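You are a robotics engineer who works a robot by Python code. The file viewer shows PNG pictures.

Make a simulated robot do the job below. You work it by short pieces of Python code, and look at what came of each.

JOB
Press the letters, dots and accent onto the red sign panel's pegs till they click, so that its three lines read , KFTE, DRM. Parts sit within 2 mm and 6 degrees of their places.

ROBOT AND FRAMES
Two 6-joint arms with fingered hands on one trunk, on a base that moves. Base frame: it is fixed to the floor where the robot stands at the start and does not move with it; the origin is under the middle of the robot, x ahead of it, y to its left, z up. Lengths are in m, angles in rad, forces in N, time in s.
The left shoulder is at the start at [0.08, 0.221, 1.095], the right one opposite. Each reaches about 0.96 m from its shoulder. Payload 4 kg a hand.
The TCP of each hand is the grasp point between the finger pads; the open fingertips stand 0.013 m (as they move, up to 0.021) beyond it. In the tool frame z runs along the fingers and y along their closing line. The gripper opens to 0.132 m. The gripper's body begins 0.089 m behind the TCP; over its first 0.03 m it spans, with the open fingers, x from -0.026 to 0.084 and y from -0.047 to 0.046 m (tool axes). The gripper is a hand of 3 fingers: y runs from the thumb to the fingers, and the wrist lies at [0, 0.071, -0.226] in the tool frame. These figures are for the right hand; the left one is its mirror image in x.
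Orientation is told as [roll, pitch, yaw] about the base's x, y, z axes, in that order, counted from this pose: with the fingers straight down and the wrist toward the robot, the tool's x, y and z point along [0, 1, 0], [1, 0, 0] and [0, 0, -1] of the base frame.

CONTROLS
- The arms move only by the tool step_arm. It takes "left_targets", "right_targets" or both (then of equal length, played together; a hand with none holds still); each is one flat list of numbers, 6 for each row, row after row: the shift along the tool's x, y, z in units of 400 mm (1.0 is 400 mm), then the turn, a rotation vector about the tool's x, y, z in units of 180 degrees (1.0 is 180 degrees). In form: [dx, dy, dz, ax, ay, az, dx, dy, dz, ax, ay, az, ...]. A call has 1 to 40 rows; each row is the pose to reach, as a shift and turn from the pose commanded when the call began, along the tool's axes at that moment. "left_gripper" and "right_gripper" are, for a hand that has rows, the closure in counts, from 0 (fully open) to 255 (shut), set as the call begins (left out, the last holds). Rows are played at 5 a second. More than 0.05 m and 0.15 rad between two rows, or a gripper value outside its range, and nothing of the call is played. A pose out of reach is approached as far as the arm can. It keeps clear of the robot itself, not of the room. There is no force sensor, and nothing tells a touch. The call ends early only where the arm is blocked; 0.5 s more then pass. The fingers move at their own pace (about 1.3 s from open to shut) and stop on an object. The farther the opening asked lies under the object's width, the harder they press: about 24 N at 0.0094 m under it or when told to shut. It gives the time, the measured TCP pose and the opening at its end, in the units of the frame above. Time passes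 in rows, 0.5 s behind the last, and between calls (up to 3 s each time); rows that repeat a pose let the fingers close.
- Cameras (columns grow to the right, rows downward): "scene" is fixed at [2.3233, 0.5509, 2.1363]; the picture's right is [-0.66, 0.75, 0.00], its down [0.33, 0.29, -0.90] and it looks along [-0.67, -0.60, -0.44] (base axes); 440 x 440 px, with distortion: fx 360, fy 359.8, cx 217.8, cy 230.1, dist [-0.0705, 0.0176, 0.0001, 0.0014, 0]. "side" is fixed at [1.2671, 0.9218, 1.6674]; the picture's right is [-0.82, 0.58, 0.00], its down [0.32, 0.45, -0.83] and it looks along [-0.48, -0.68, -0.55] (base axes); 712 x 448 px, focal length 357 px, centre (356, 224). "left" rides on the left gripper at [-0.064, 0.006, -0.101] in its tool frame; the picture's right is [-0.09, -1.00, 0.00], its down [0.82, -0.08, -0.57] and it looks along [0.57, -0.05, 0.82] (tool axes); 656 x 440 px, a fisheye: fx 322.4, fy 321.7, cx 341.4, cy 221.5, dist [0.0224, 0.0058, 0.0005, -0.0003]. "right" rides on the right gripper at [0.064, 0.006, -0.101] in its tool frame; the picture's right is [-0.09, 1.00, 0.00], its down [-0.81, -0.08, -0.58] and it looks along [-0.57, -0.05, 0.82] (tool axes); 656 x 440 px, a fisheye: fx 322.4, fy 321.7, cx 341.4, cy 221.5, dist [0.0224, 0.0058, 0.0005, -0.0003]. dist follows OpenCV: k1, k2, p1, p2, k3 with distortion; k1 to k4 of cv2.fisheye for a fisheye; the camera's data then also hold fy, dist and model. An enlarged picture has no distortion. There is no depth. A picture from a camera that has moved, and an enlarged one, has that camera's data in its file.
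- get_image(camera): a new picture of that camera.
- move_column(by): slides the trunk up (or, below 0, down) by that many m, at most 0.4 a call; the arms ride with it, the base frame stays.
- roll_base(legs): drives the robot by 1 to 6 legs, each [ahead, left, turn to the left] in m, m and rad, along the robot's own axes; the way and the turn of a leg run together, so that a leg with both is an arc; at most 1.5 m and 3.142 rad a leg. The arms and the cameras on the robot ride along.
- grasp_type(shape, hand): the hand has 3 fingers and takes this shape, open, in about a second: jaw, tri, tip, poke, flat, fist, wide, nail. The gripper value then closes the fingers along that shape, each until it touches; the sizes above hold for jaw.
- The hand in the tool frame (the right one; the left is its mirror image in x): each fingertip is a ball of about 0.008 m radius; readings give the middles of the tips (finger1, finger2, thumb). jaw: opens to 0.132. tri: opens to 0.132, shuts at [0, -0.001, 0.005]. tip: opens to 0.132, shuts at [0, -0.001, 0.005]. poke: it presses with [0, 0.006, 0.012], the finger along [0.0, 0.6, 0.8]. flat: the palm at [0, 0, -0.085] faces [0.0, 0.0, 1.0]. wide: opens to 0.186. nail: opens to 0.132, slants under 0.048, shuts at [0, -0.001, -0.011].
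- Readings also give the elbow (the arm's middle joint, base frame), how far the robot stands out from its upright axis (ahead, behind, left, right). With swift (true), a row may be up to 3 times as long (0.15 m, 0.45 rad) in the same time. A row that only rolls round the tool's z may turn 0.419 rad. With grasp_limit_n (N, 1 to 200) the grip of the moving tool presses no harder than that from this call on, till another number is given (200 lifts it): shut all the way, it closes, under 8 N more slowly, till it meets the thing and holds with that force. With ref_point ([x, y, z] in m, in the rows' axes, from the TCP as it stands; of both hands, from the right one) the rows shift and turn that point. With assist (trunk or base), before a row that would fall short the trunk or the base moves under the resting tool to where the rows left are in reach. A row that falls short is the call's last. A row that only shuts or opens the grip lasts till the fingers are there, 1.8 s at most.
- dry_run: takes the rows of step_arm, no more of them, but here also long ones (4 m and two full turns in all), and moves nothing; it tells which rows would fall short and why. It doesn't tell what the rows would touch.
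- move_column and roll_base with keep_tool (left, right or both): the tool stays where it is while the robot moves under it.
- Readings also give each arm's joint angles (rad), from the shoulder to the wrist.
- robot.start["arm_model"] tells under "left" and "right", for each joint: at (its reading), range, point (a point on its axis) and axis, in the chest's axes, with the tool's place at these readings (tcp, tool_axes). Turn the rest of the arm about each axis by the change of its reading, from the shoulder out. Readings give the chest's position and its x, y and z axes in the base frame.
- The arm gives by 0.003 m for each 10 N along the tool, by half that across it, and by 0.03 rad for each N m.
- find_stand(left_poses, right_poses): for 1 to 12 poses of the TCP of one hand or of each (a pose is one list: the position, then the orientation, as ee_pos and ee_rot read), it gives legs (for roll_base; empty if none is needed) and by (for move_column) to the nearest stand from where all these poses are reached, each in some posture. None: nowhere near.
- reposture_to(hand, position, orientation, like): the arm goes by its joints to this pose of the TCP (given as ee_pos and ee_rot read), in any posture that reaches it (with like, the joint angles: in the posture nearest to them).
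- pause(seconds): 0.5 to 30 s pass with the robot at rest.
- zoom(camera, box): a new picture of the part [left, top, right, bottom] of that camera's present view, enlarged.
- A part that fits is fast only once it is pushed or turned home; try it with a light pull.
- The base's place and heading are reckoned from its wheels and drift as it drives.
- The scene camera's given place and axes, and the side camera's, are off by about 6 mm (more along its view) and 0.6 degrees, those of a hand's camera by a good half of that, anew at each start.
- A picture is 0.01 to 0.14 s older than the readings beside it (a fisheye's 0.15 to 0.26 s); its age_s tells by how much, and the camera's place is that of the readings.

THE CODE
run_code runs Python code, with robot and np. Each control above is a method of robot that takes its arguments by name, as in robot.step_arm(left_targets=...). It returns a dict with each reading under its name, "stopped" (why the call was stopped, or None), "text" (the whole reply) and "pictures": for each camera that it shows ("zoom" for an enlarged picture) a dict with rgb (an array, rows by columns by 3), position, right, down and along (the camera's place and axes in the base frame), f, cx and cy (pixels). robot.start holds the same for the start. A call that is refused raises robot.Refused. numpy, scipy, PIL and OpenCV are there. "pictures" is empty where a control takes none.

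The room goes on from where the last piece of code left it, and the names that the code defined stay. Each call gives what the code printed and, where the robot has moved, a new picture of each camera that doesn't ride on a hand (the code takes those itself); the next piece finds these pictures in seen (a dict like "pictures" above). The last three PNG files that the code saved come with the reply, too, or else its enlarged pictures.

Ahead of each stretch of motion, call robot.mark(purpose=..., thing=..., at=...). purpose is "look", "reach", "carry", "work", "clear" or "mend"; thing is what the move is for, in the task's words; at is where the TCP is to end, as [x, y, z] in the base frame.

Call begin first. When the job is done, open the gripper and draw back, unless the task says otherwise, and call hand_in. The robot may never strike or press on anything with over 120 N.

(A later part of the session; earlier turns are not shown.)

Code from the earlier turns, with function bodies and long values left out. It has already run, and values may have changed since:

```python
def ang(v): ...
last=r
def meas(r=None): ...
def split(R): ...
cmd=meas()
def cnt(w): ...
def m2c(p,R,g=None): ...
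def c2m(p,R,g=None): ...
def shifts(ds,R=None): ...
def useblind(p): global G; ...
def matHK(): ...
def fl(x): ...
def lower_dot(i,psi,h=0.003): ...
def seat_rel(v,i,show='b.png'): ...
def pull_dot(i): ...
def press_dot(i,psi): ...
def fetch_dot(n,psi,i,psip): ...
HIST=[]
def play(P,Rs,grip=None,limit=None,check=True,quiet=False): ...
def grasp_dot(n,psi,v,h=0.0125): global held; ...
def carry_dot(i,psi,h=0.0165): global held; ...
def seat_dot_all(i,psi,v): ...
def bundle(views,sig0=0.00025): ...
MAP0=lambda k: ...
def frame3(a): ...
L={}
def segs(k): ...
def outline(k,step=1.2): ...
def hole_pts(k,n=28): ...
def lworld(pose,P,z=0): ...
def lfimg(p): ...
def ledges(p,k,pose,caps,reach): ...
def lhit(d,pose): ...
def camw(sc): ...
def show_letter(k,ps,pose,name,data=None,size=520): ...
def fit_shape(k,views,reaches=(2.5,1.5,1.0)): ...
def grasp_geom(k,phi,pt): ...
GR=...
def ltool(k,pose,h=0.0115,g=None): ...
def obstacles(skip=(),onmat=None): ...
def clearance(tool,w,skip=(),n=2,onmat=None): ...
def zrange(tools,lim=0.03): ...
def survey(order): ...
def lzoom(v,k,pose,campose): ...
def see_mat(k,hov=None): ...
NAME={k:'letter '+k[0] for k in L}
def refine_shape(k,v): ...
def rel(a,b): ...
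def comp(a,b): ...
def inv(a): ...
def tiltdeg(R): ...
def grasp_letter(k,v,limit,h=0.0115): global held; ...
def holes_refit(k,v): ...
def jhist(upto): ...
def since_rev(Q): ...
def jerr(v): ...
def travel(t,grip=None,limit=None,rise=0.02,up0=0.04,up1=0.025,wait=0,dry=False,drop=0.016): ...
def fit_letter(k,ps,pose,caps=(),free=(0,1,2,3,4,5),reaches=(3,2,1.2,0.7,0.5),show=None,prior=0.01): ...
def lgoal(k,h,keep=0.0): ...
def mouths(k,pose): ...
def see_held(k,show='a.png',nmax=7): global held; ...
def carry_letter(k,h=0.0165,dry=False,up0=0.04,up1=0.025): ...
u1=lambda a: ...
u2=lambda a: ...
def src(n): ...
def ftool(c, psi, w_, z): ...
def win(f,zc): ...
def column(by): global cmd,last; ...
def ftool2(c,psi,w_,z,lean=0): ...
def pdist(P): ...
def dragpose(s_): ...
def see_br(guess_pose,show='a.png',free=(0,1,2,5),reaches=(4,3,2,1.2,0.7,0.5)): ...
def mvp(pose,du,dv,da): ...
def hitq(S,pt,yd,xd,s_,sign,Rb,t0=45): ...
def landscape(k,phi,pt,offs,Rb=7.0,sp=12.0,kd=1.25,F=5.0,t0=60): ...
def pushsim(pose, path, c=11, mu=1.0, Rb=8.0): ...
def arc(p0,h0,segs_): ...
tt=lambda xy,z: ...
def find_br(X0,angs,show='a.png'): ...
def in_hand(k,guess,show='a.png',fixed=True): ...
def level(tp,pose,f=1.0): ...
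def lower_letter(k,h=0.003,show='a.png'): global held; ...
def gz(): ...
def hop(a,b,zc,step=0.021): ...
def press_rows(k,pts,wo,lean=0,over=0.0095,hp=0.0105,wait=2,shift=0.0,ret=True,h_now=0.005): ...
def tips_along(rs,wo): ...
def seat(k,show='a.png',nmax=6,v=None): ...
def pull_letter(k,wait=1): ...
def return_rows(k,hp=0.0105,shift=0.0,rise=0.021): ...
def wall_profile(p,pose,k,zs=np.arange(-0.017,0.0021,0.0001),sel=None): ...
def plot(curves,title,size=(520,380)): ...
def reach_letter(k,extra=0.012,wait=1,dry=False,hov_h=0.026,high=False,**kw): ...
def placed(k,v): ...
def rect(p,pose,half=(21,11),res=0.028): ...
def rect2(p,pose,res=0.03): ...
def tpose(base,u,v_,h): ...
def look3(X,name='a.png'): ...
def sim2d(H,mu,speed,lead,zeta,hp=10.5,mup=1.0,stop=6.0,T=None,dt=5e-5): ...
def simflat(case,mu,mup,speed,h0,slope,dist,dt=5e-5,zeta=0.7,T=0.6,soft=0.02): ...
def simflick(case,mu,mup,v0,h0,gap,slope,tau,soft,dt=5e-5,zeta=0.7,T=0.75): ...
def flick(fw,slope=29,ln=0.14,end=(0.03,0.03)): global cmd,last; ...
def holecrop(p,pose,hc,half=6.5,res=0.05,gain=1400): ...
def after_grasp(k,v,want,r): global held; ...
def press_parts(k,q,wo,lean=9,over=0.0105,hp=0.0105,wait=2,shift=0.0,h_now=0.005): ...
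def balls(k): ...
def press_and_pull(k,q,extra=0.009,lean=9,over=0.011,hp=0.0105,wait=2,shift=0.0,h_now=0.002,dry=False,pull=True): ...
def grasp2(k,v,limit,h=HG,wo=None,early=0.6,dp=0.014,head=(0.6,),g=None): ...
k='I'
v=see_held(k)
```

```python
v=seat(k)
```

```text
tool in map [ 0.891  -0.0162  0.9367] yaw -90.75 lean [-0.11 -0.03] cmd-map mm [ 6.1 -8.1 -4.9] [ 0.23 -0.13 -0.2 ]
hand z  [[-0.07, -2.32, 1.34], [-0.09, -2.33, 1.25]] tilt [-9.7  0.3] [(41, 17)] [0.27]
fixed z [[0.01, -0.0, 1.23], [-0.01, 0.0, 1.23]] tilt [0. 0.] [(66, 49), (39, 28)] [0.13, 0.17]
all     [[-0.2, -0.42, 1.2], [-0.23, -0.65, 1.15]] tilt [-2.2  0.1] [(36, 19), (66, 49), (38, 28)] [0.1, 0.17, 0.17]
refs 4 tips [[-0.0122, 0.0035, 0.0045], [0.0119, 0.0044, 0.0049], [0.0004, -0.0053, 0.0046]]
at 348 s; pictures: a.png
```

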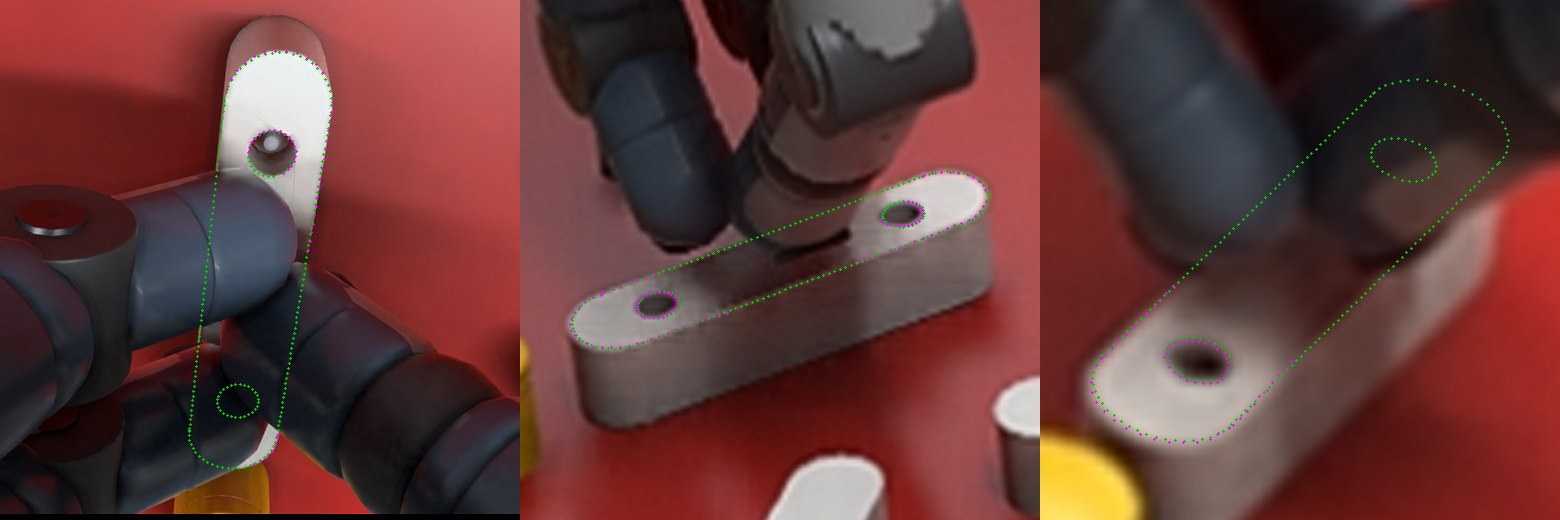

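```python
gt=m2c(*ltool(k,L[k]['goal'],0.0100));d=(gt[0]-cmd[0])*1000;print(d)
robot.mark(purpose='work',thing=NAME[k],at=fl(gt[0]))
play(*shifts([(0,0,0.3),(d[0]*0.6,d[1]*0.6,-1.5),(d[0],d[1],-8),(d[0],d[1],d[2]+2.5),(d[0],d[1],d[2])]),grip=cnt(0.021))
v=pull_letter(k,wait=2);held=rel(v['tool'],v['letter']);balls(k)
```

```text
[  1.2967   0.4873 -17.779 ]
rows 5 stopped None t 350.3 pos [ 0.895  -0.0234  0.9172] err mm [-3.3  0.4  3.2] rot err [-0.12  0.04  0.25] w 0.0208 chest 1.4578
rows 6 stopped None t 352.6 pos [ 0.8976 -0.0235  0.9188] err mm [-0.7  0.3  0.3] rot err [-0.12  0.04  0.25] w 0.0092 chest 1.4578
tool in map [ 0.8925 -0.0164  0.9205] yaw -90.77 lean [-0.05 -0.02] cmd-map mm [ 5.8 -7.4 -2. ] [ 0.17 -0.13 -0.18]
hand z  [[0.03, -0.39, 0.45], [-0.0, -0.38, 0.51]] tilt [-1.6 -0.1] [(60, 56)] [0.07]
fixed z [[0.01, -0.0, 1.26], [-0.01, 0.0, 1.26]] tilt [0. 0.] [(52, 28), (98, 56)] [0.18, 0.16]
all     [[-0.29, 0.4, 1.02], [-0.32, 0.2, 0.95]] tilt [1.6 0.1] [(59, 56), (52, 28), (95, 56)] [0.04, 0.28, 0.17]
refs 3 tips [[-0.0116, 0.0119, 0.0044], [0.0123, 0.012, 0.0064], [-0.0005, -0.0138, 0.0045]]
balls [[13.2, -10.9, -2.7], [13.1, 13.0, -4.7], [-12.6, -0.1, -3.5]] gap [-0.8 -0.9 -1.4] normals deg [   0.    0. -180.]
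at 353 s; pictures: scene, side, a.png
```

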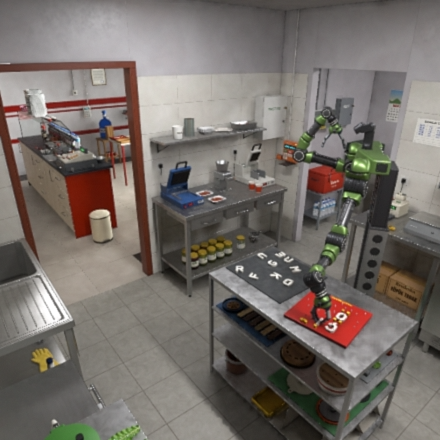

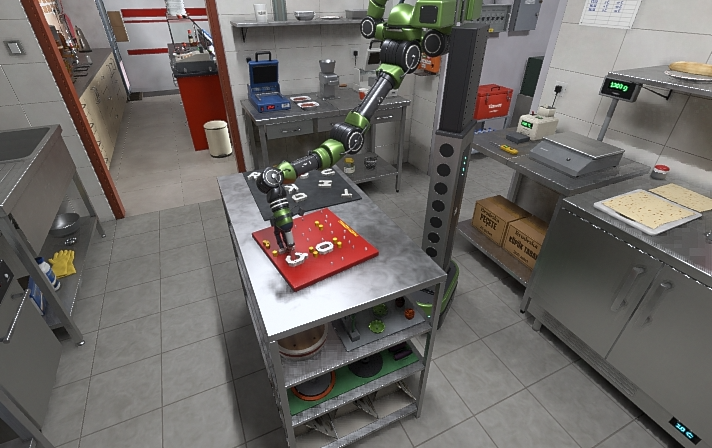

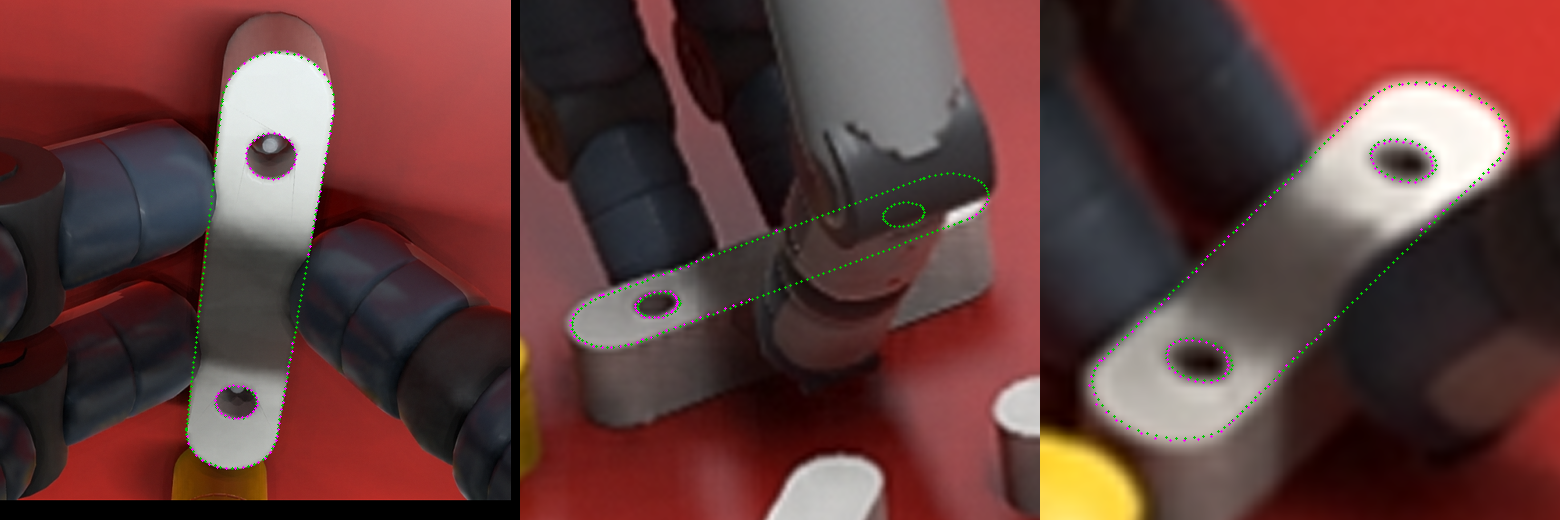

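```python
placed('I',v)
k='G';print(clearance(c2m(*cmd),0.040,['I'],3));rs=reach_letter(k,wait=0,dry=True);print(len(rs[0]))
```

```text
[(9.5, 'C', 'th'), (10.0, ('p', 31), 'f2'), (26.0, 'br', 'f2')]
0 [ 0.8983 -0.0238  0.9275] yaw -91 lean 0 [ 1.2689  0.7303  0.7968 -0.6976 -1.4378 -1.657 ]
2 [ 0.8809 -0.0507  0.9523] yaw -94 lean 0 [ 1.2292  0.6253  1.0553 -0.6888 -1.5478 -1.7657]
4 [ 0.8328 -0.1248  0.9613] yaw -103 lean 0 [ 1.1044  0.435   1.3958 -0.6853 -1.6421 -1.8887]
6 [ 0.7842 -0.1997  0.9649] yaw -114 lean 0 [ 0.9529  0.2921  1.6212 -0.6819 -1.6848 -1.9682]
8 [ 0.7356 -0.2746  0.966 ] yaw -126 lean 0 [ 0.7755  0.1853  1.7719 -0.675  -1.6974 -2.0241]
10 [ 0.6869 -0.3496  0.9653] yaw -140 lean 0 [ 0.578   0.1165  1.8584 -0.6638 -1.6878 -2.066 ]
12 [ 0.6383 -0.4245  0.9628] yaw -154 lean 0 [ 0.3736  0.0905  1.883  -0.6479 -1.6598 -2.1007]
14 [ 0.5898 -0.4994  0.9576] yaw -169 lean 0 [ 0.1792  0.1085  1.845  -0.6282 -1.6135 -2.1302]
16 [ 0.5597 -0.5458  0.9502] yaw -177 lean 0 [ 0.0696  0.1392  1.7845 -0.6147 -1.569  -2.1411]
18 [ 0.5538 -0.5548  0.9359] yaw -179 lean 0 [ 0.0495  0.1395  1.7413 -0.6126 -1.5298 -2.1221]
20 [ 0.5538 -0.5548  0.9294] yaw -179 lean 0 [ 0.0495  0.1362  1.7263 -0.6131 -1.5149 -2.1115]
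22 [ 0.5538 -0.5548  0.9288] yaw -179 lean 0 [ 0.0495  0.1359  1.7248 -0.6132 -1.5134 -2.1105]
every row is in reach
left fingertips at the last pose, as now bent (base frame): [[0.54, -0.543, 0.925], [0.54, -0.567, 0.924], [0.566, -0.554, 0.926]]
23
at 353 s; pictures: scene, side
```

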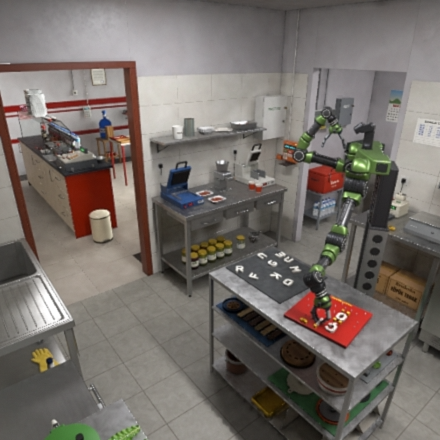

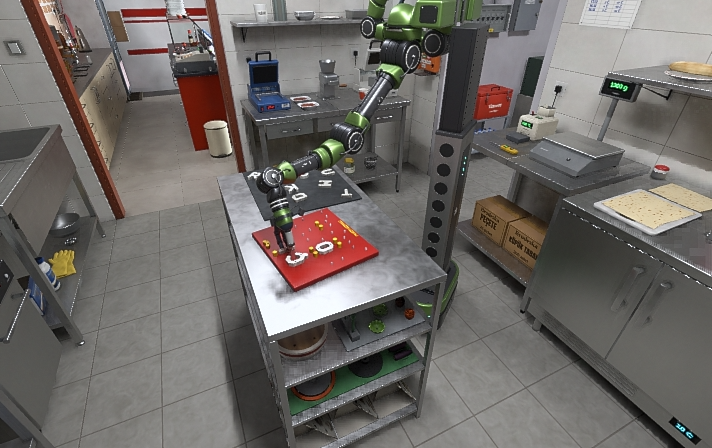

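```python
print(clearance(c2m(*cmd),0.054,['I'],3))
v=reach_letter(k,extra=0.011,wait=0);holes_refit(k,v);refine_shape(k,v)
print(L[k]['nodes'].round(1).tolist(),L[k]['ed'].tolist());print(GR[k])
```

```text
[(5.0, ('p', 31), 'f2'), (5.4, 'C', 'th'), (22.9, 'br', 'f2')]
rows 23 stopped None t 358.0 pos [ 0.5513 -0.5538  0.9302] err mm [-2.5  1.   1.4] rot err [ 0.06 -0.06  0.14] w 0.0531 chest 1.4573
seen G.0:0.00 G.1:0.03 E.0:0.02 E.1:0.03 U1.0:0.05 U1.1:0.02 K.0:0.08 K.1:0.04 U2.0:0.03 U2.1:0.00 F.1:0.06 R.0:0.23
tool in map [ 0.5498 -0.5434  0.9328] yaw -178.83 lean [-0.01  0.12] cmd-map mm [  4.1 -11.4  -4.1] [ 0.01 -0.12  0.03]
letter seen off by mm [-0.01  0.02 -0.04] [ 0.    0.   -0.02] {'n': [(209, 56)], 'res': [0.32], 'grow': [0.33, -0.02]}
hover off by [ 0.2 -0.7  1. ]
holes moved [[0.0, -0.01], [0.02, 0.01]] spacing 35.49 pegs 35.56
goal angle -1.27
on plane: off [-0.01  0.04  0.  ] -0.06 nodes moved 0.38 r 6.14
free fit off [ 0.    0.   -0.01] [ 0.01  0.04 -0.01] {'n': [(229, 56)], 'res': [0.03], 'grow': [0.03, -0.02]}
[[-17.2, -14.9], [-17.2, 14.9], [-8.1, -23.8], [-8.3, 23.8], [4.8, -1.9], [7.7, -23.8], [12.5, 23.9], [16.6, -14.8], [16.6, -2.0]] [[6, 3], [3, 1], [1, 0], [0, 2], [2, 5], [5, 7], [7, 8], [8, 4]]
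{'phi': -82, 'c': array([-0.9257,  8.3104]), 'w': np.float64(0.043050000000003405), 'ang': (5, -8, 8), 'df': np.float64(0.5)}
at 358 s; pictures: scene, side, a.png
```

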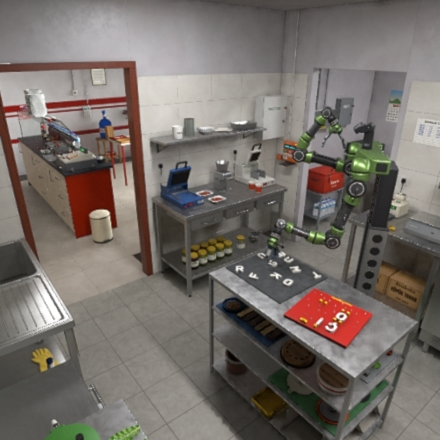

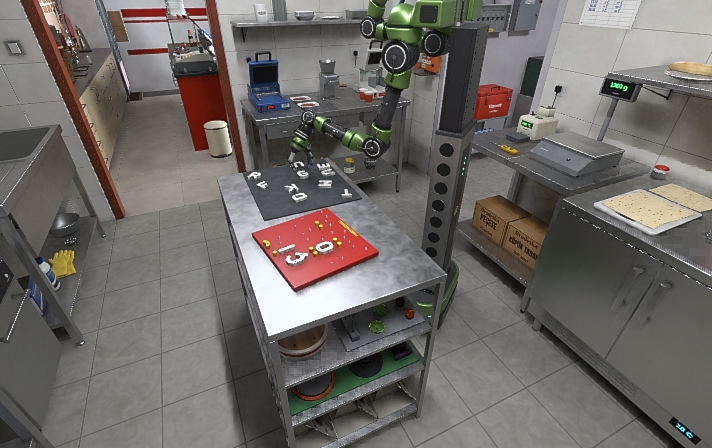

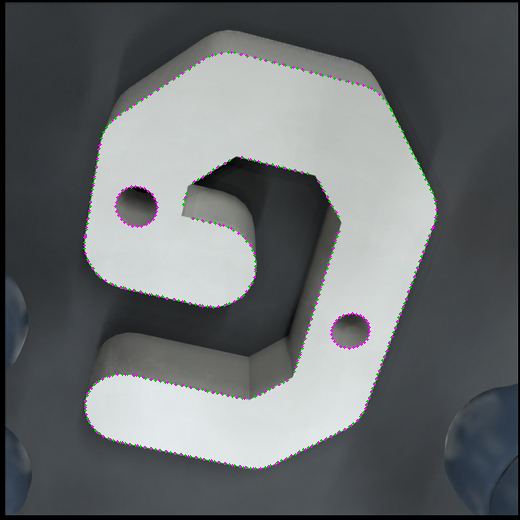

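```python
print(landscape(k,-82,(0,8.3),np.arange(0,8.1,1)).round(2))
for ph,vv in[(-82,8.3),(-81,9.5),(-80,10.5),(-83,7)]:
    print(grasp_geom(k,ph,(0,vv)))
print('alternative: fingers on the back, thumb on the right stub')
for ph,vv in[(90,-3),(90,-2),(90,-4)]:
    g=grasp_geom(k,ph,(0,vv));a=ltool(k,L[k]['mat'],g=g);b=ltool(k,L[k]['goal'],g=g)
    print(g,np.degrees(split(a[1])[0]),zrange([a]),zrange([b]))
```

```text
[[ -8.   -81.5   57.68]
 [ -7.   -82.25  57.75]
 [ -6.   -83.    57.82]
 [ -5.   -83.5   57.9 ]
 [ -4.   -84.    57.98]
 [ -3.   -84.5   58.05]
 [ -2.   -84.75  58.11]
 [ -1.   -84.75  58.16]
 [ -0.   -84.    58.16]
 [  1.   -83.25  58.06]
 [  2.   -82.25  57.86]
 [  3.   -81.5   57.56]
 [  4.   -80.5   57.16]
 [  5.   -79.75  56.66]
 [  6.   -78.75  56.03]
 [  7.   -77.75  55.29]
 [  8.   -76.75  54.4 ]]
{'phi': -82, 'c': array([-0.8789,  8.1765]), 'w': np.float64(0.043125000000003404), 'ang': (3, -8, 8), 'df': np.float64(0.5)}
{'phi': -81, 'c': array([-1.0124,  9.3397]), 'w': np.float64(0.043050000000003405), 'ang': (9, -2, 9), 'df': np.float64(-0.2)}
{'phi': -80, 'c': array([-1.231 , 10.2829]), 'w': np.float64(0.04280000000000342), 'ang': (15, 3, 10), 'df': np.float64(-0.9)}
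{'phi': -83, 'c': array([-0.8561,  6.8949]), 'w': np.float64(0.04307500000000341), 'ang': (-3, -15, 7), 'df': np.float64(1.3)}
alternative: fingers on the back, thumb on the right stub
{'phi': 90, 'c': array([-0.775, -3.   ]), 'w': np.float64(0.04475000000000331), 'ang': (0, 0, 0), 'df': np.float64(0.0)} -6.7918601974881065 (np.float64(1.57), np.float64(1.58)) (np.float64(1.34), np.float64(1.46))
{'phi': 90, 'c': array([-0.8, -2. ]), 'w': np.float64(0.044700000000003313), 'ang': (0, 0, 0), 'df': np.float64(0.0)} -6.7918601974881065 (np.float64(1.57), np.float64(1.58)) (np.float64(1.34), np.float64(1.46))
{'phi': 90, 'c': array([-0.7625, -4.    ]), 'w': np.float64(0.04472500000000331), 'ang': (0, 3, 0), 'df': np.float64(0.0)} -6.7918601974881065 (np.float64(1.57), np.float64(1.58)) (np.float64(1.34), np.float64(1.46))
at 358 s; pictures: none, as the robot has not moved
```

```python
GR[k]=grasp_geom(k,-84.5,(0,6.3));print(GR[k])
w=grasp2(k,v,4,0.0109)
rs=carry_letter(k,dry=True);print(len(rs[0]))
```

```text
{'phi': -84.5, 'c': array([-0.9083,  6.2125]), 'w': np.float64(0.04277500000000342), 'ang': (-5, -19, 5), 'df': np.float64(2.2)}
rows 1 stopped None t 360.4 pos [ 0.551  -0.5526  0.9029] err mm [-2.8 -0.6 -0.1] rot err [0.05 0.   0.19] w 0.0407 chest 1.4573
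tool in map [ 0.5507 -0.5421  0.9055] yaw 178.67 lean [-0.03 -0.08] cmd-map mm [ 3.2 -9.9 -2.5] [ 0.04 -0.04  0.01]
off wanted [ 0.9 -1.5 -1.6] 9 tips [[-0.0119, 0.029, 0.005], [0.0114, 0.0266, 0.0061], [0.0, -0.0302, 0.0042]]
letter moved [ 1.91 -0.55  0.15] [-0.4 -0.2  0.8] {'n': [(220, 56)], 'res': [0.03], 'grow': [0.03, -0.02]}
ball centres over its bottom [8.8 7.5 9.4] width 0.0407
balls [[30.0, -2.2, -5.0], [25.7, 20.8, -6.3], [-30.0, 4.8, -4.4]] gap [-0.6 -0.5 -1.2] normals deg [   0.  -13. -180.]
0 [ 0.5538 -0.552   0.9121] yaw 179 lean 0 [ 0.0633  0.1123  1.7062 -0.5976 -1.4461 -2.1324]
2 [ 0.5768 -0.5217  0.9442] yaw -175 lean 0 [ 0.1384  0.1103  1.8039 -0.6081 -1.5484 -2.1523]
4 [ 0.6291 -0.4528  0.9545] yaw -159 lean 0 [ 0.3225  0.1071  1.8391 -0.639  -1.6265 -2.0993]
6 [ 0.6812 -0.3841  0.9596] yaw -143 lean 0 [ 0.5139  0.1439  1.8086 -0.665  -1.6814 -2.0389]
8 [ 0.7354 -0.3126  0.9623] yaw -127 lean 0 [ 0.7064  0.2236  1.7114 -0.6856 -1.7178 -1.9674]
10 [ 0.7902 -0.2403  0.9628] yaw -112 lean 0 [ 0.8817  0.3437  1.5422 -0.6984 -1.7295 -1.8779]
12 [ 0.845  -0.1681  0.9608] yaw -99 lean 0 [ 1.032   0.5051  1.2848 -0.7018 -1.706  -1.7585]
14 [ 0.8906 -0.1079  0.955 ] yaw -89 lean 0 [ 1.1384  0.6903  0.9515 -0.6973 -1.6352 -1.6145]
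16 [ 0.9041 -0.0902  0.9466] yaw -87 lean 0 [ 1.1667  0.7677  0.7869 -0.6955 -1.5809 -1.5442]
18 [ 0.9041 -0.0902  0.934 ] yaw -87 lean 0 [ 1.1667  0.7771  0.7322 -0.6957 -1.5461 -1.5152]
20 [ 0.9041 -0.0902  0.9315] yaw -87 lean 0 [ 1.1667  0.7795  0.7204 -0.6958 -1.5389 -1.5091]
21 [ 0.9041 -0.0902  0.9314] yaw -87 lean 0 [ 1.1667  0.7796  0.72   -0.6958 -1.5386 -1.5089]
every row is in reach
left fingertips at the last pose, as now bent (base frame): [[0.891, -0.119, 0.929], [0.915, -0.115, 0.927], [0.9, -0.06, 0.929]]
22
at 360 s; pictures: scene, side, b.png
```

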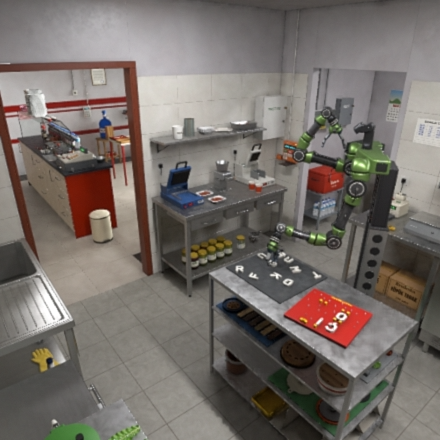

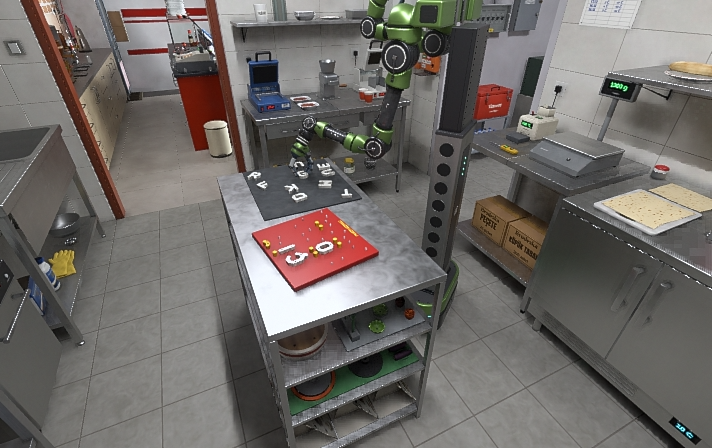

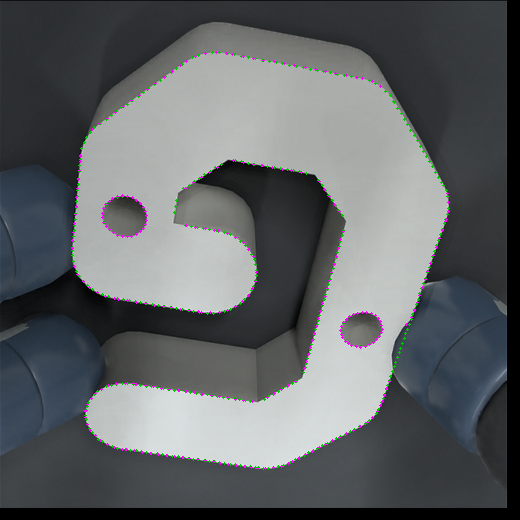

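```python
v=carry_letter(k);print(last['left_gripper_width']);balls(k);print(held[0]*1000)
```

```text
rows 22 stopped None t 365.6 pos [ 0.9016 -0.0899  0.9331] err mm [-2.5  0.3  1.7] rot err [ 0.25 -0.03  0.13] w 0.0413 chest 1.4575
tool in map [ 0.9    -0.081   0.9333] yaw -86.53 lean [0.09 0.28] cmd-map mm [ 4.  -9.2 -1.9] [-0.25  0.1  -0.05]
hand: mouths-pegs [[2.47, -0.32, 15.49], [2.61, -0.29, 14.89]] tilt [ 0.5 -1.5] {'n': [(203, 56)], 'res': [0.03], 'grow': [0.03, -0.01]}
all:  mouths-pegs [[2.09, -0.65, 16.0], [1.94, -0.53, 16.01]] tilt [-0.4 -1.2] {'n': [(203, 56), (124, 12), (219, 56)], 'res': [0.08, 0.45, 0.13], 'grow': [-0.01, -0.0, -0.31, 0.23, 0.03, 0.08]}
refs 4 slid in hand [-0.17  0.75 -0.85] static offset [ 5.9 -8.9 -3.2] tips [[-0.0119, 0.029, 0.005], [0.012, 0.0269, 0.0048], [0.0, -0.0302, 0.0042]]
0.0413
balls [[29.2, -2.1, -6.2], [25.0, 21.6, -6.5], [-30.8, 4.6, -5.0]] gap [-1.4 -1.3 -0.3] normals deg [   0.  -11. -180.]
[-7.4316  0.0561 -0.9811]
at 366 s; pictures: scene, side, a.png
```

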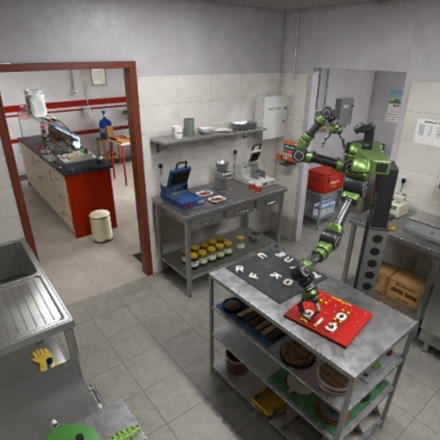

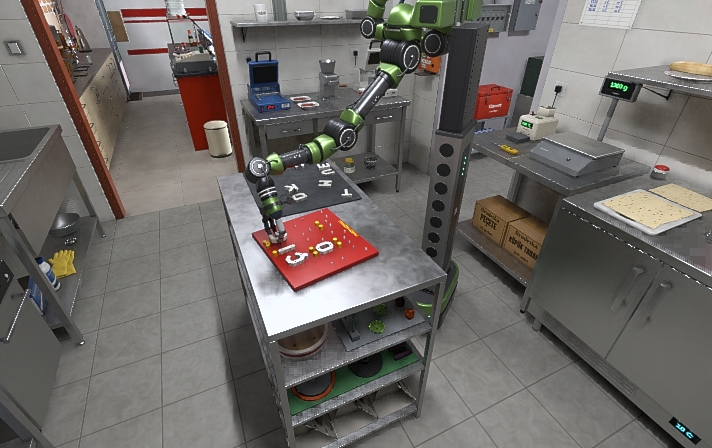

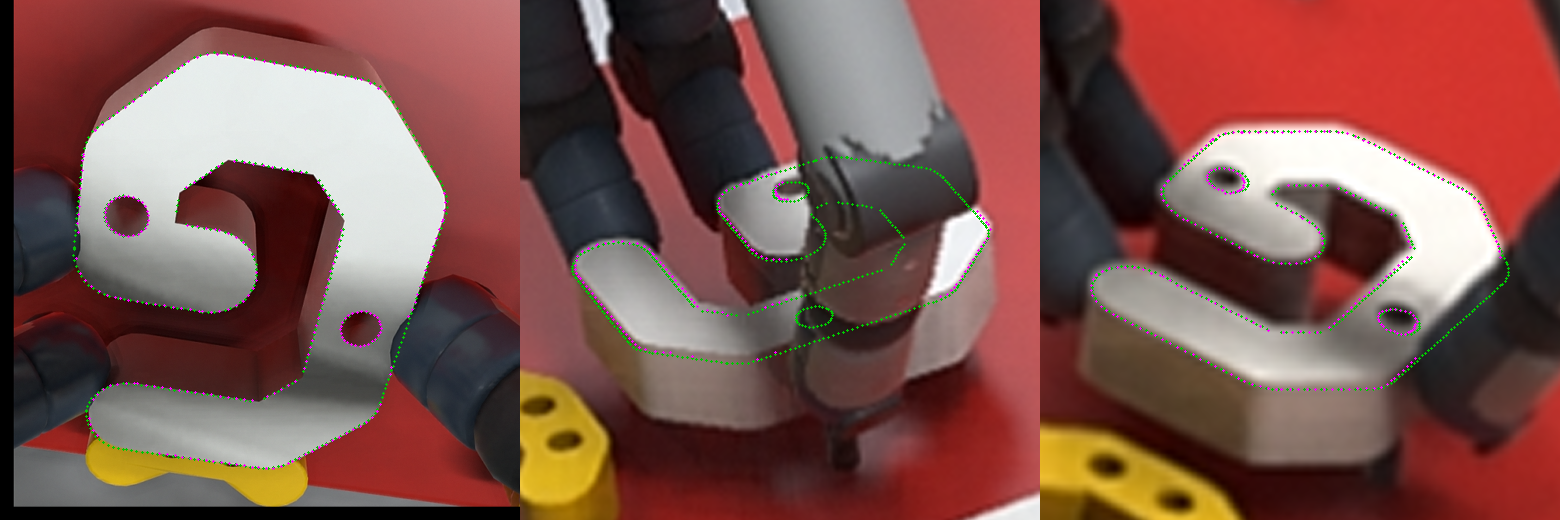

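```python
v=lower_letter(k,0.0024);print(last['left_gripper_width'],(meas()[0]-cmd[0])*1000,held[0]*1000)
```

```text
tool in map [ 0.8973 -0.0811  0.9217] yaw -86.42 lean [0.15 1.52] cmd-map mm [ 5.  -8.5 -4.1] [0.11 0.01 0.13]
hand: mouths-pegs [[-0.11, -0.41, 4.11], [-0.04, -0.35, 3.62]] tilt [ 0.4 -1.3] {'n': [(214, 56)], 'res': [0.03], 'grow': [0.03, -0.02]}
all:  mouths-pegs [[-0.24, -0.46, 4.34], [-0.21, -0.39, 3.88]] tilt [ 0.4 -1.2] {'n': [(214, 56), (142, 11), (219, 56)], 'res': [0.03, 0.18, 0.11], 'grow': [0.01, -0.01, -0.07, 0.02, -0.0, 0.05]}
refs 5 slid in hand [ 0.46 -0.12  0.45] static offset [ 5.9 -8.9 -3.2] tips [[-0.0119, 0.029, 0.005], [0.0121, 0.0252, 0.0055], [0.0, -0.0302, 0.0042]]
0.0413 [-1.7191  0.8033  4.237 ] [-6.9736 -0.0667 -0.5326]
at 367 s; pictures: scene, side, a.png
```

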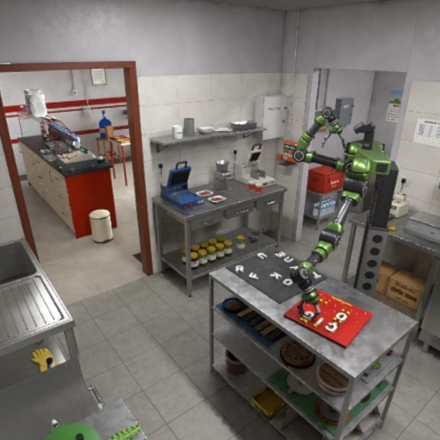

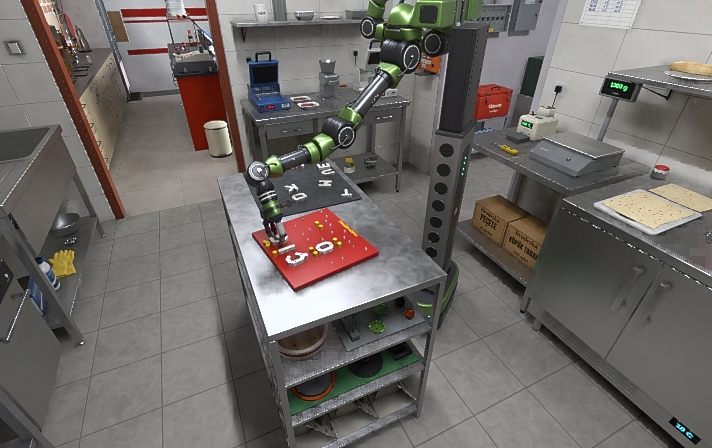

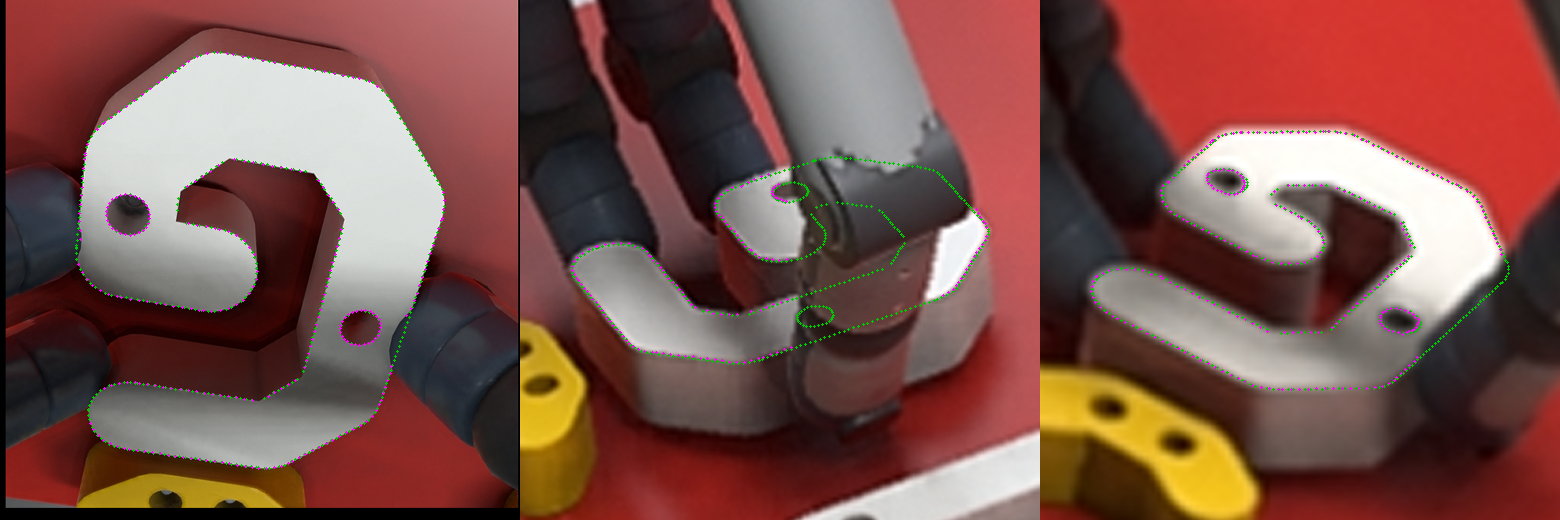

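```python
def push_home(k,v,over=4.0,limit=8):
    d0=float(v['m'][:,2].mean())-0.8
    robot.mark(purpose='work',thing=NAME[k],at=fl(cmd[0]-[0,0,d0/1000]))
    return play(*shifts([(0,0,-0.5*d0),(0,0,-d0),(0,0,-d0-0.7*over),(0,0,-d0-over)]),grip=255,limit=limit)
def pull_back(k,over=4.0,up=4.5):
    robot.mark(purpose='work',thing=NAME[k],at=fl(cmd[0]+[0,0,(over+up)/1000]))
    play(*shifts([(0,0,0.6*over),(0,0,over+0.3*up),(0,0,over+0.75*up),(0,0,over+up*0.96),(0,0,over+up)]),grip=255,limit=3)
    return seat(k)
push_home(k,v);v2=seat(k)
```

```text
rows 4 stopped None t 368.1 pos [ 0.901  -0.0882  0.9163] err mm [-1.3  1.4  6. ] rot err [-0.12  0.02 -0.21] w 0.0409 chest 1.4578
tool in map [ 0.8973 -0.0812  0.9179] yaw -86.54 lean [0.14 1.54] cmd-map mm [ 5.1 -8.4 -7.6] [ 0.11 -0.    0.24]
hand z  [[0.1, -0.21, 0.49], [0.12, -0.14, 0.81]] tilt [-0.7 -0.5] [(217, 56)] [0.1]
fixed z [[-0.01, -0.03, 1.39], [0.01, 0.03, 1.39]] tilt [0. 0.] [(140, 11), (222, 56)] [0.18, 0.18]
all     [[-0.16, -0.31, 1.1], [-0.06, -0.27, 1.0]] tilt [ 0.1 -0.1] [(215, 56), (140, 11), (224, 56)] [0.03, 0.21, 0.12]
refs 5 tips [[-0.0119, 0.029, 0.005], [0.0116, 0.0246, 0.005], [0.0, -0.0302, 0.0042]]
at 368 s; pictures: scene, side, a.png
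```

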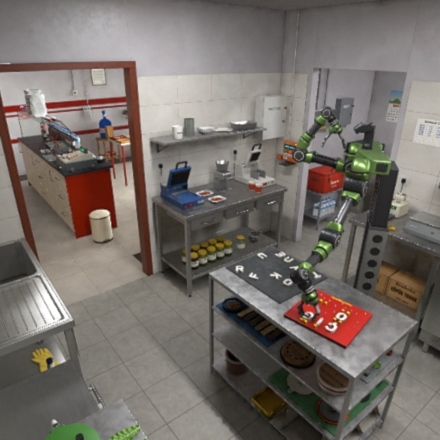

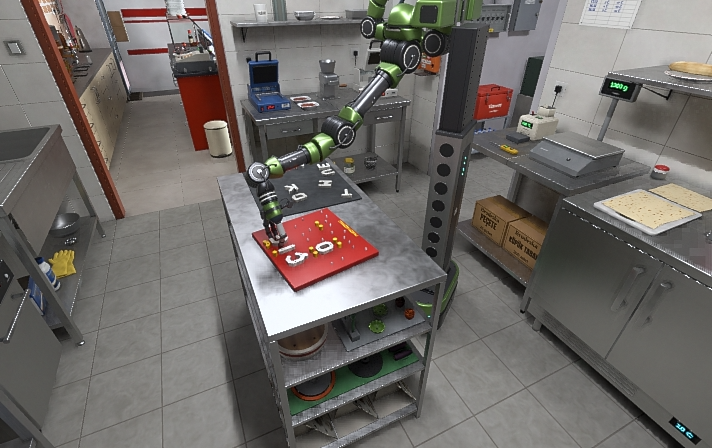

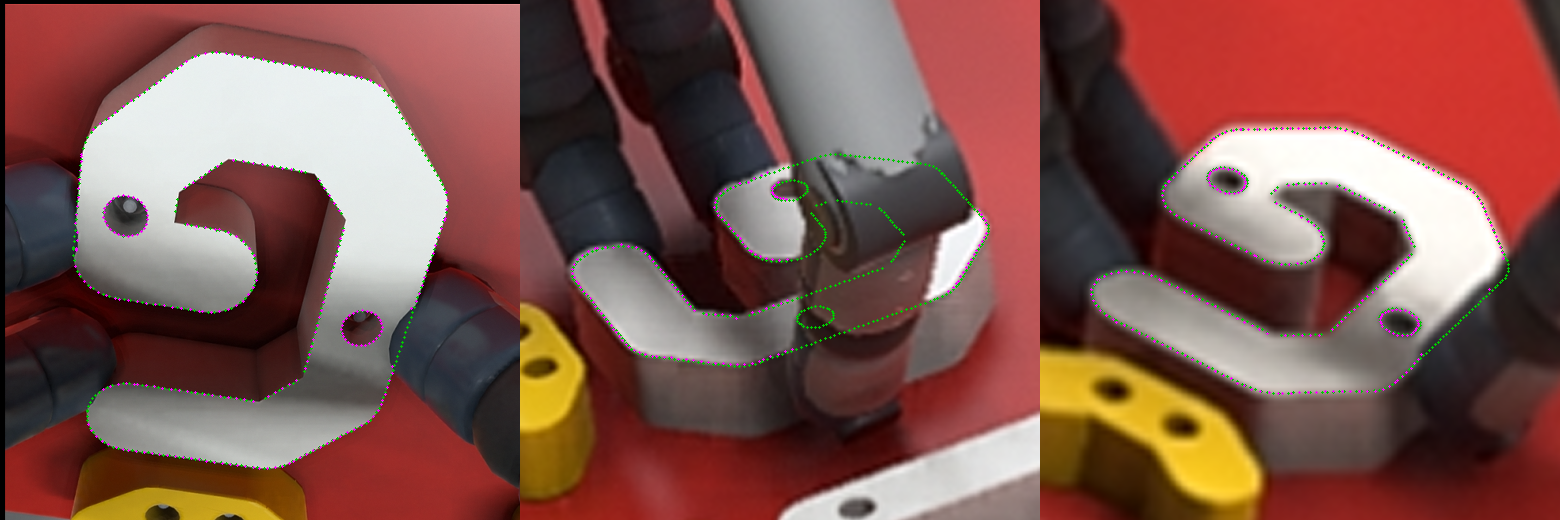

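```python
v=pull_back(k);print(last['left_gripper_width'])
```

```text
rows 5 stopped None t 369.7 pos [ 0.9006 -0.0899  0.92  ] err mm [-1.7 -0.3  1.2] rot err [-0.13  0.19 -0.16] w 0.0407 chest 1.4582
tool in map [ 0.8967 -0.0817  0.921 ] yaw -86.59 lean [-0.08  1.6 ] cmd-map mm [ 5.6 -7.9 -2.2] [ 0.34 -0.06  0.29]
hand z  [[0.17, -0.35, 0.16], [0.19, -0.28, 0.77]] tilt [-1.3 -0.7] [(207, 56)] [0.15]
fixed z [[-0.01, -0.03, 1.0], [0.01, 0.03, 1.0]] tilt [0. 0.] [(142, 16), (215, 56)] [0.24, 0.16]
all     [[-0.04, -0.44, 0.92], [0.08, -0.41, 0.69]] tilt [ 0.3 -0.3] [(205, 56), (143, 18), (214, 56)] [0.05, 0.16, 0.13]
refs 2 tips [[-0.0119, 0.029, 0.005], [0.0116, 0.0246, 0.005], [0.0, -0.0302, 0.0042]]
0.0407
at 370 s; pictures: scene, side, a.png
```

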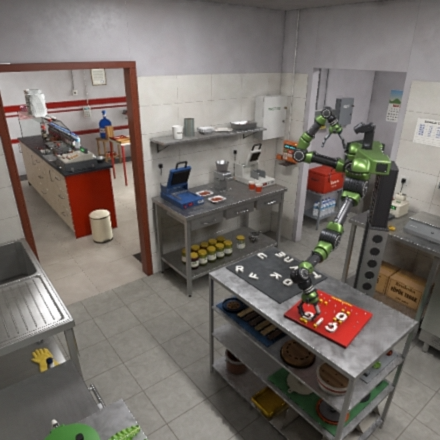

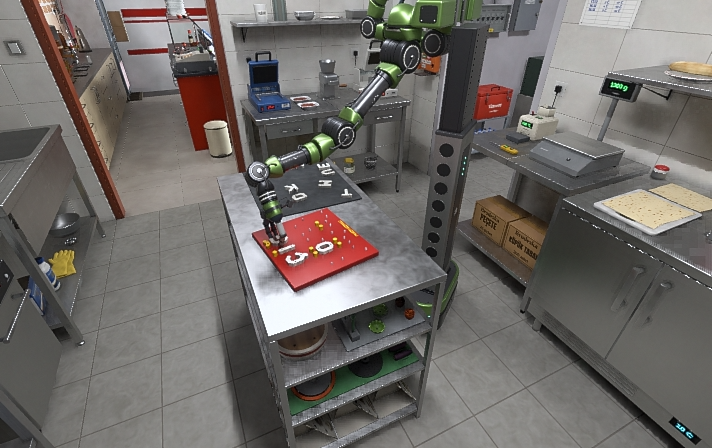

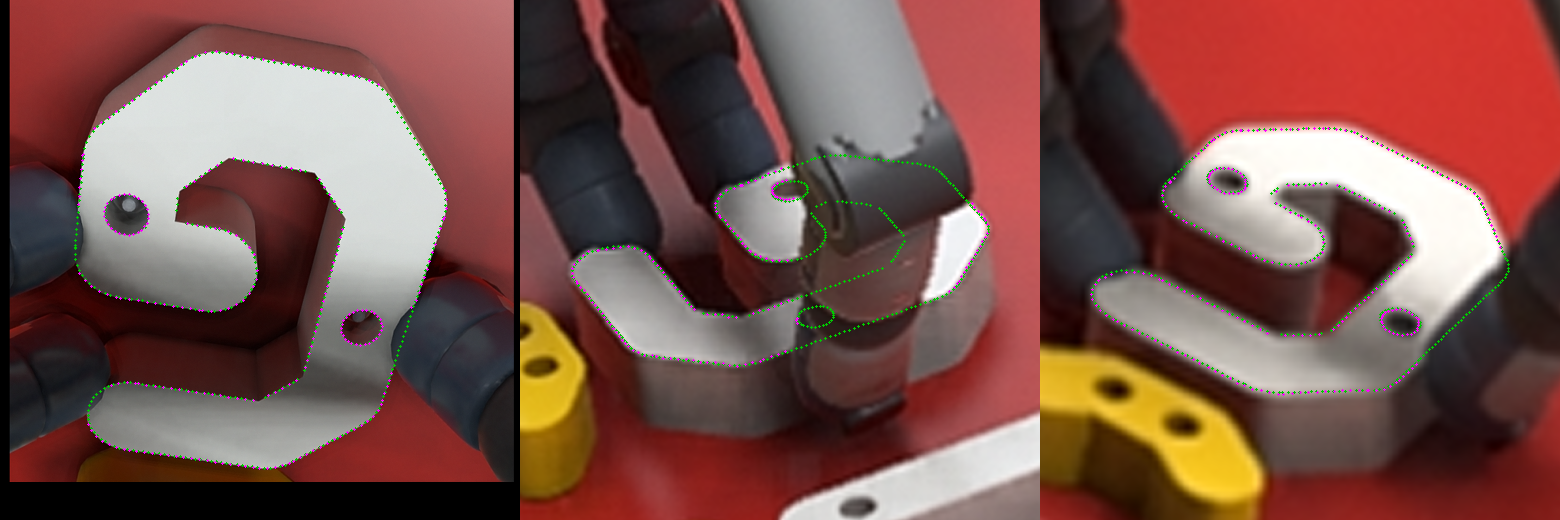

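```python
placed('G',v)
for k_ in('F','E','R','K','T'):
    print(k_,L[k_]['nodes'].round(1).tolist(),L[k_]['ed'].tolist(),'r',round(L[k_]['r'],2),'mat',L[k_]['mat'][0][:2].round(3),np.degrees(ang(L[k_]['mat'][1][:2,1])).round(0),'goal',L[k_]['goal'][0][:2].round(3))
def opt(k,ph,p,extra=0.006):
    g=grasp_geom(k,ph,p);a=ltool(k,L[k]['mat'],g=g);b=ltool(k,L[k]['goal'],g=g)
    f=lambda z:None if z is None else (float(z[0]),float(z[1]))
    print(k,ph,p,'c',g['c'].round(1),'w %.1f'%(g['w']*1000),g['ang'],g['df'],'yaw %.0f>%.0f'%(np.degrees(split(a[1])[0]),np.degrees(split(b[1])[0])),f(zrange([a])),f(zrange([b])),clearance(a,g['w']+0.012,[k],1),clearance(b,g['w']+extra,[k],2));return g
opt('F',-108.5,(-1.9,17));opt('F',0,(0,12));opt('F',90,(-17,-12.5))
print(landscape('F',-108.5,(-1.9,17),np.arange(0,6.1,1)).round(2))
opt('E',90,(0,0));opt('E',0,(0,0));opt('E',180,(0,0));opt('E',-90,(0,12))
```

```text
F [[-17.1, -23.7], [-17.0, 0.2], [-17.0, 24.1], [8.7, 0.1], [16.8, 24.1]] [[0, 2], [2, 4], [1, 3]] r 5.75 mat [ 0.753 -0.531] -75.0 goal [ 0.78  -0.013]
E [[-16.8, -23.8], [-16.9, -0.0], [-16.9, 24.0], [8.2, 0.3], [16.5, -23.7], [16.5, 23.9]] [[4, 0], [0, 2], [2, 5], [1, 3]] r 5.75 mat [ 0.416 -0.558] -15.0 goal [ 0.777 -0.144]
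R [[-17.1, -25.8], [-17.0, -2.8], [-17.3, 21.4], [2.2, -2.4], [9.4, 22.2], [9.4, -3.2], [16.7, -25.5], [16.5, 4.2], [16.6, 15.0]] [[0, 2], [2, 4], [4, 8], [8, 7], [7, 5], [5, 1], [3, 6]] r 5.75 mat [ 0.749 -0.654] -142.0 goal [ 0.687 -0.011]
K [[-16.4, -23.6], [-16.6, 23.3], [-5.9, -0.4], [-6.0, 0.3], [17.2, -24.0], [16.9, 23.3]] [[0, 1], [5, 2], [3, 4]] r 5.75 mat [ 0.663 -0.432] 85.0 goal [0.783 0.119]
T [[-17.0, 23.9], [-0.2, -23.3], [-0.2, 23.9], [16.8, 23.9]] [[0, 3], [2, 1]] r 5.75 mat [ 0.483 -0.253] 60.0 goal [ 0.779 -0.078]
F -108.5 (-1.9, 17) c [-1.9 17. ] w 42.8 (4, -4, -8) -0.0 yaw 176>-110 (1.3, 1.57) (1.3, 1.58) [(64.5, 'R', 'f2')] [(4.7, ('D', 24), 'th'), (5.1, 'O', 'th')]
F 0 (0, 12) c [ 0.  12.6] w 34.9 (0, 0, 0) 0.0 yaw -75>-1 None None [(30.1, 'R', 'f1')] [(23.7, ('D', 24), 'f2'), (28.7, 'I', 'f1')]
F 90 (-17, -12.5) c [ -8.6 -12.5] w 28.8 (0, 2, 64) -0.0 yaw 15>89 None (1.48, 1.58) [(68.1, 'K', 'th')] [(-1.9, 'O', 'f1'), (14.0, ('D', 15), 'f2')]
[[  -6.   -110.25   54.54]
 [  -5.   -108.75   55.37]
 [  -4.   -107.5    56.05]
 [  -3.   -106.25   56.6 ]
 [  -2.   -104.75   57.02]
 [  -1.   -103.5    57.32]
 [  -0.   -102.     57.49]
 [   1.   -100.5    57.54]
 [   2.    -98.5    57.44]
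 [   3.    -95.25   57.15]
 [   4.    -80.     52.56]
 [   5.    -82.75   52.17]
 [   6.    -85.5    51.9 ]]
E 90 (0, 0) c [-4.8  0. ] w 36.0 (0, 0, 1) 0.0 yaw 75>89 (1.3, 1.58) (1.42, 1.58) [(7.7, 'U2', 'f2')] [(18.7, ('p', 8), 'f2'), (25.9, ('D', 4), 'f2')]
E 0 (0, 0) c [0.  0.6] w 58.7 (0, 0, 0) -0.0 yaw -15>-1 (1.57, 1.58) None [(44.4, 'U1', 'f1')] [(35.8, ('D', 4), 'th'), (49.9, 'G', 'f2')]
E 180 (0, 0) c [-0.  -0.4] w 58.7 (0, 0, 0) 0.1 yaw 165>179 (1.3, 1.58) None [(42.0, 'U2', 'f1')] [(24.3, ('D', 4), 'f1'), (50.6, ('p', 2), 'f1')]
E -90 (0, 12) c [-1.8 12. ] w 40.1 (0, -1, 0) -8.2 yaw -105>-91 None (1.37, 1.58) [(11.9, 'U2', 'th')] [(27.7, ('p', 8), 'th'), (33.3, ('p', 9), 'th')]
at 370 s; pictures: none, as the robot has not moved
```

```python
k='F';opt('F',-104,(-1.9,16.3));print(clearance(c2m(*cmd),0.054,['G'],3))
GR[k]=grasp_geom('F',-105,(-1.9,16.5));rs=reach_letter(k,wait=0,dry=True);print(len(rs[0]))
```

```text
F -104 (-1.9, 16.3) c [-1.8 16.3] w 42.1 (6, -2, -14) -2.1 yaw -179>-105 (1.3, 1.57) (1.3, 1.58) [(62.2, 'R', 'f2')] [(2.6, 'O', 'th'), (7.3, ('D', 24), 'th')]
[(13.9, 'I', 'th'), (21.0, 'br', 'f2'), (33.6, ('D', 30), 'th')]
0 [ 0.9023 -0.0896  0.9261] yaw -86 lean 2 [ 1.1622  0.7867  0.6864 -0.7031 -1.5401 -1.4969]
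2 [ 0.8932 -0.1204  0.9541] yaw -92 lean 1 [ 1.1127  0.6919  0.9421 -0.703  -1.6277 -1.6404]
4 [ 0.8701 -0.1987  0.963 ] yaw -108 lean 1 [ 0.9809  0.565   1.189  -0.69   -1.6301 -1.8184]
6 [ 0.8478 -0.2743  0.9658] yaw -123 lean 1 [ 0.8485  0.4901  1.3218 -0.662  -1.589  -1.9546]
8 [ 0.8258 -0.3488  0.966 ] yaw -138 lean 1 [ 0.718   0.4505  1.386  -0.6229 -1.5251 -2.0726]
10 [ 0.8038 -0.4234  0.9639] yaw -154 lean 0 [ 0.5918  0.4418  1.3932 -0.5749 -1.4426 -2.1825]
12 [ 0.7813 -0.4996  0.9587] yaw -169 lean 0 [ 0.472   0.4643  1.3417 -0.5194 -1.3389 -2.2897]
14 [ 0.7668 -0.5486  0.9508] yaw -179 lean 0 [ 0.401   0.4954  1.2682 -0.4826 -1.2538 -2.3537]
16 [ 0.7641 -0.558   0.9358] yaw 180 lean 0 [ 0.3881  0.5007  1.2158 -0.4818 -1.2032 -2.3475]
18 [ 0.7641 -0.558   0.9295] yaw 180 lean 0 [ 0.3881  0.5001  1.1983 -0.4851 -1.1872 -2.3385]
20 [ 0.7641 -0.558   0.9289] yaw 180 lean 0 [ 0.3881  0.5001  1.1966 -0.4854 -1.1856 -2.3376]
every row is in reach
left fingertips at the last pose, as now bent (base frame): [[0.733, -0.545, 0.925], [0.737, -0.569, 0.925], [0.792, -0.558, 0.927]]
21
at 370 s; pictures: scene, side
```

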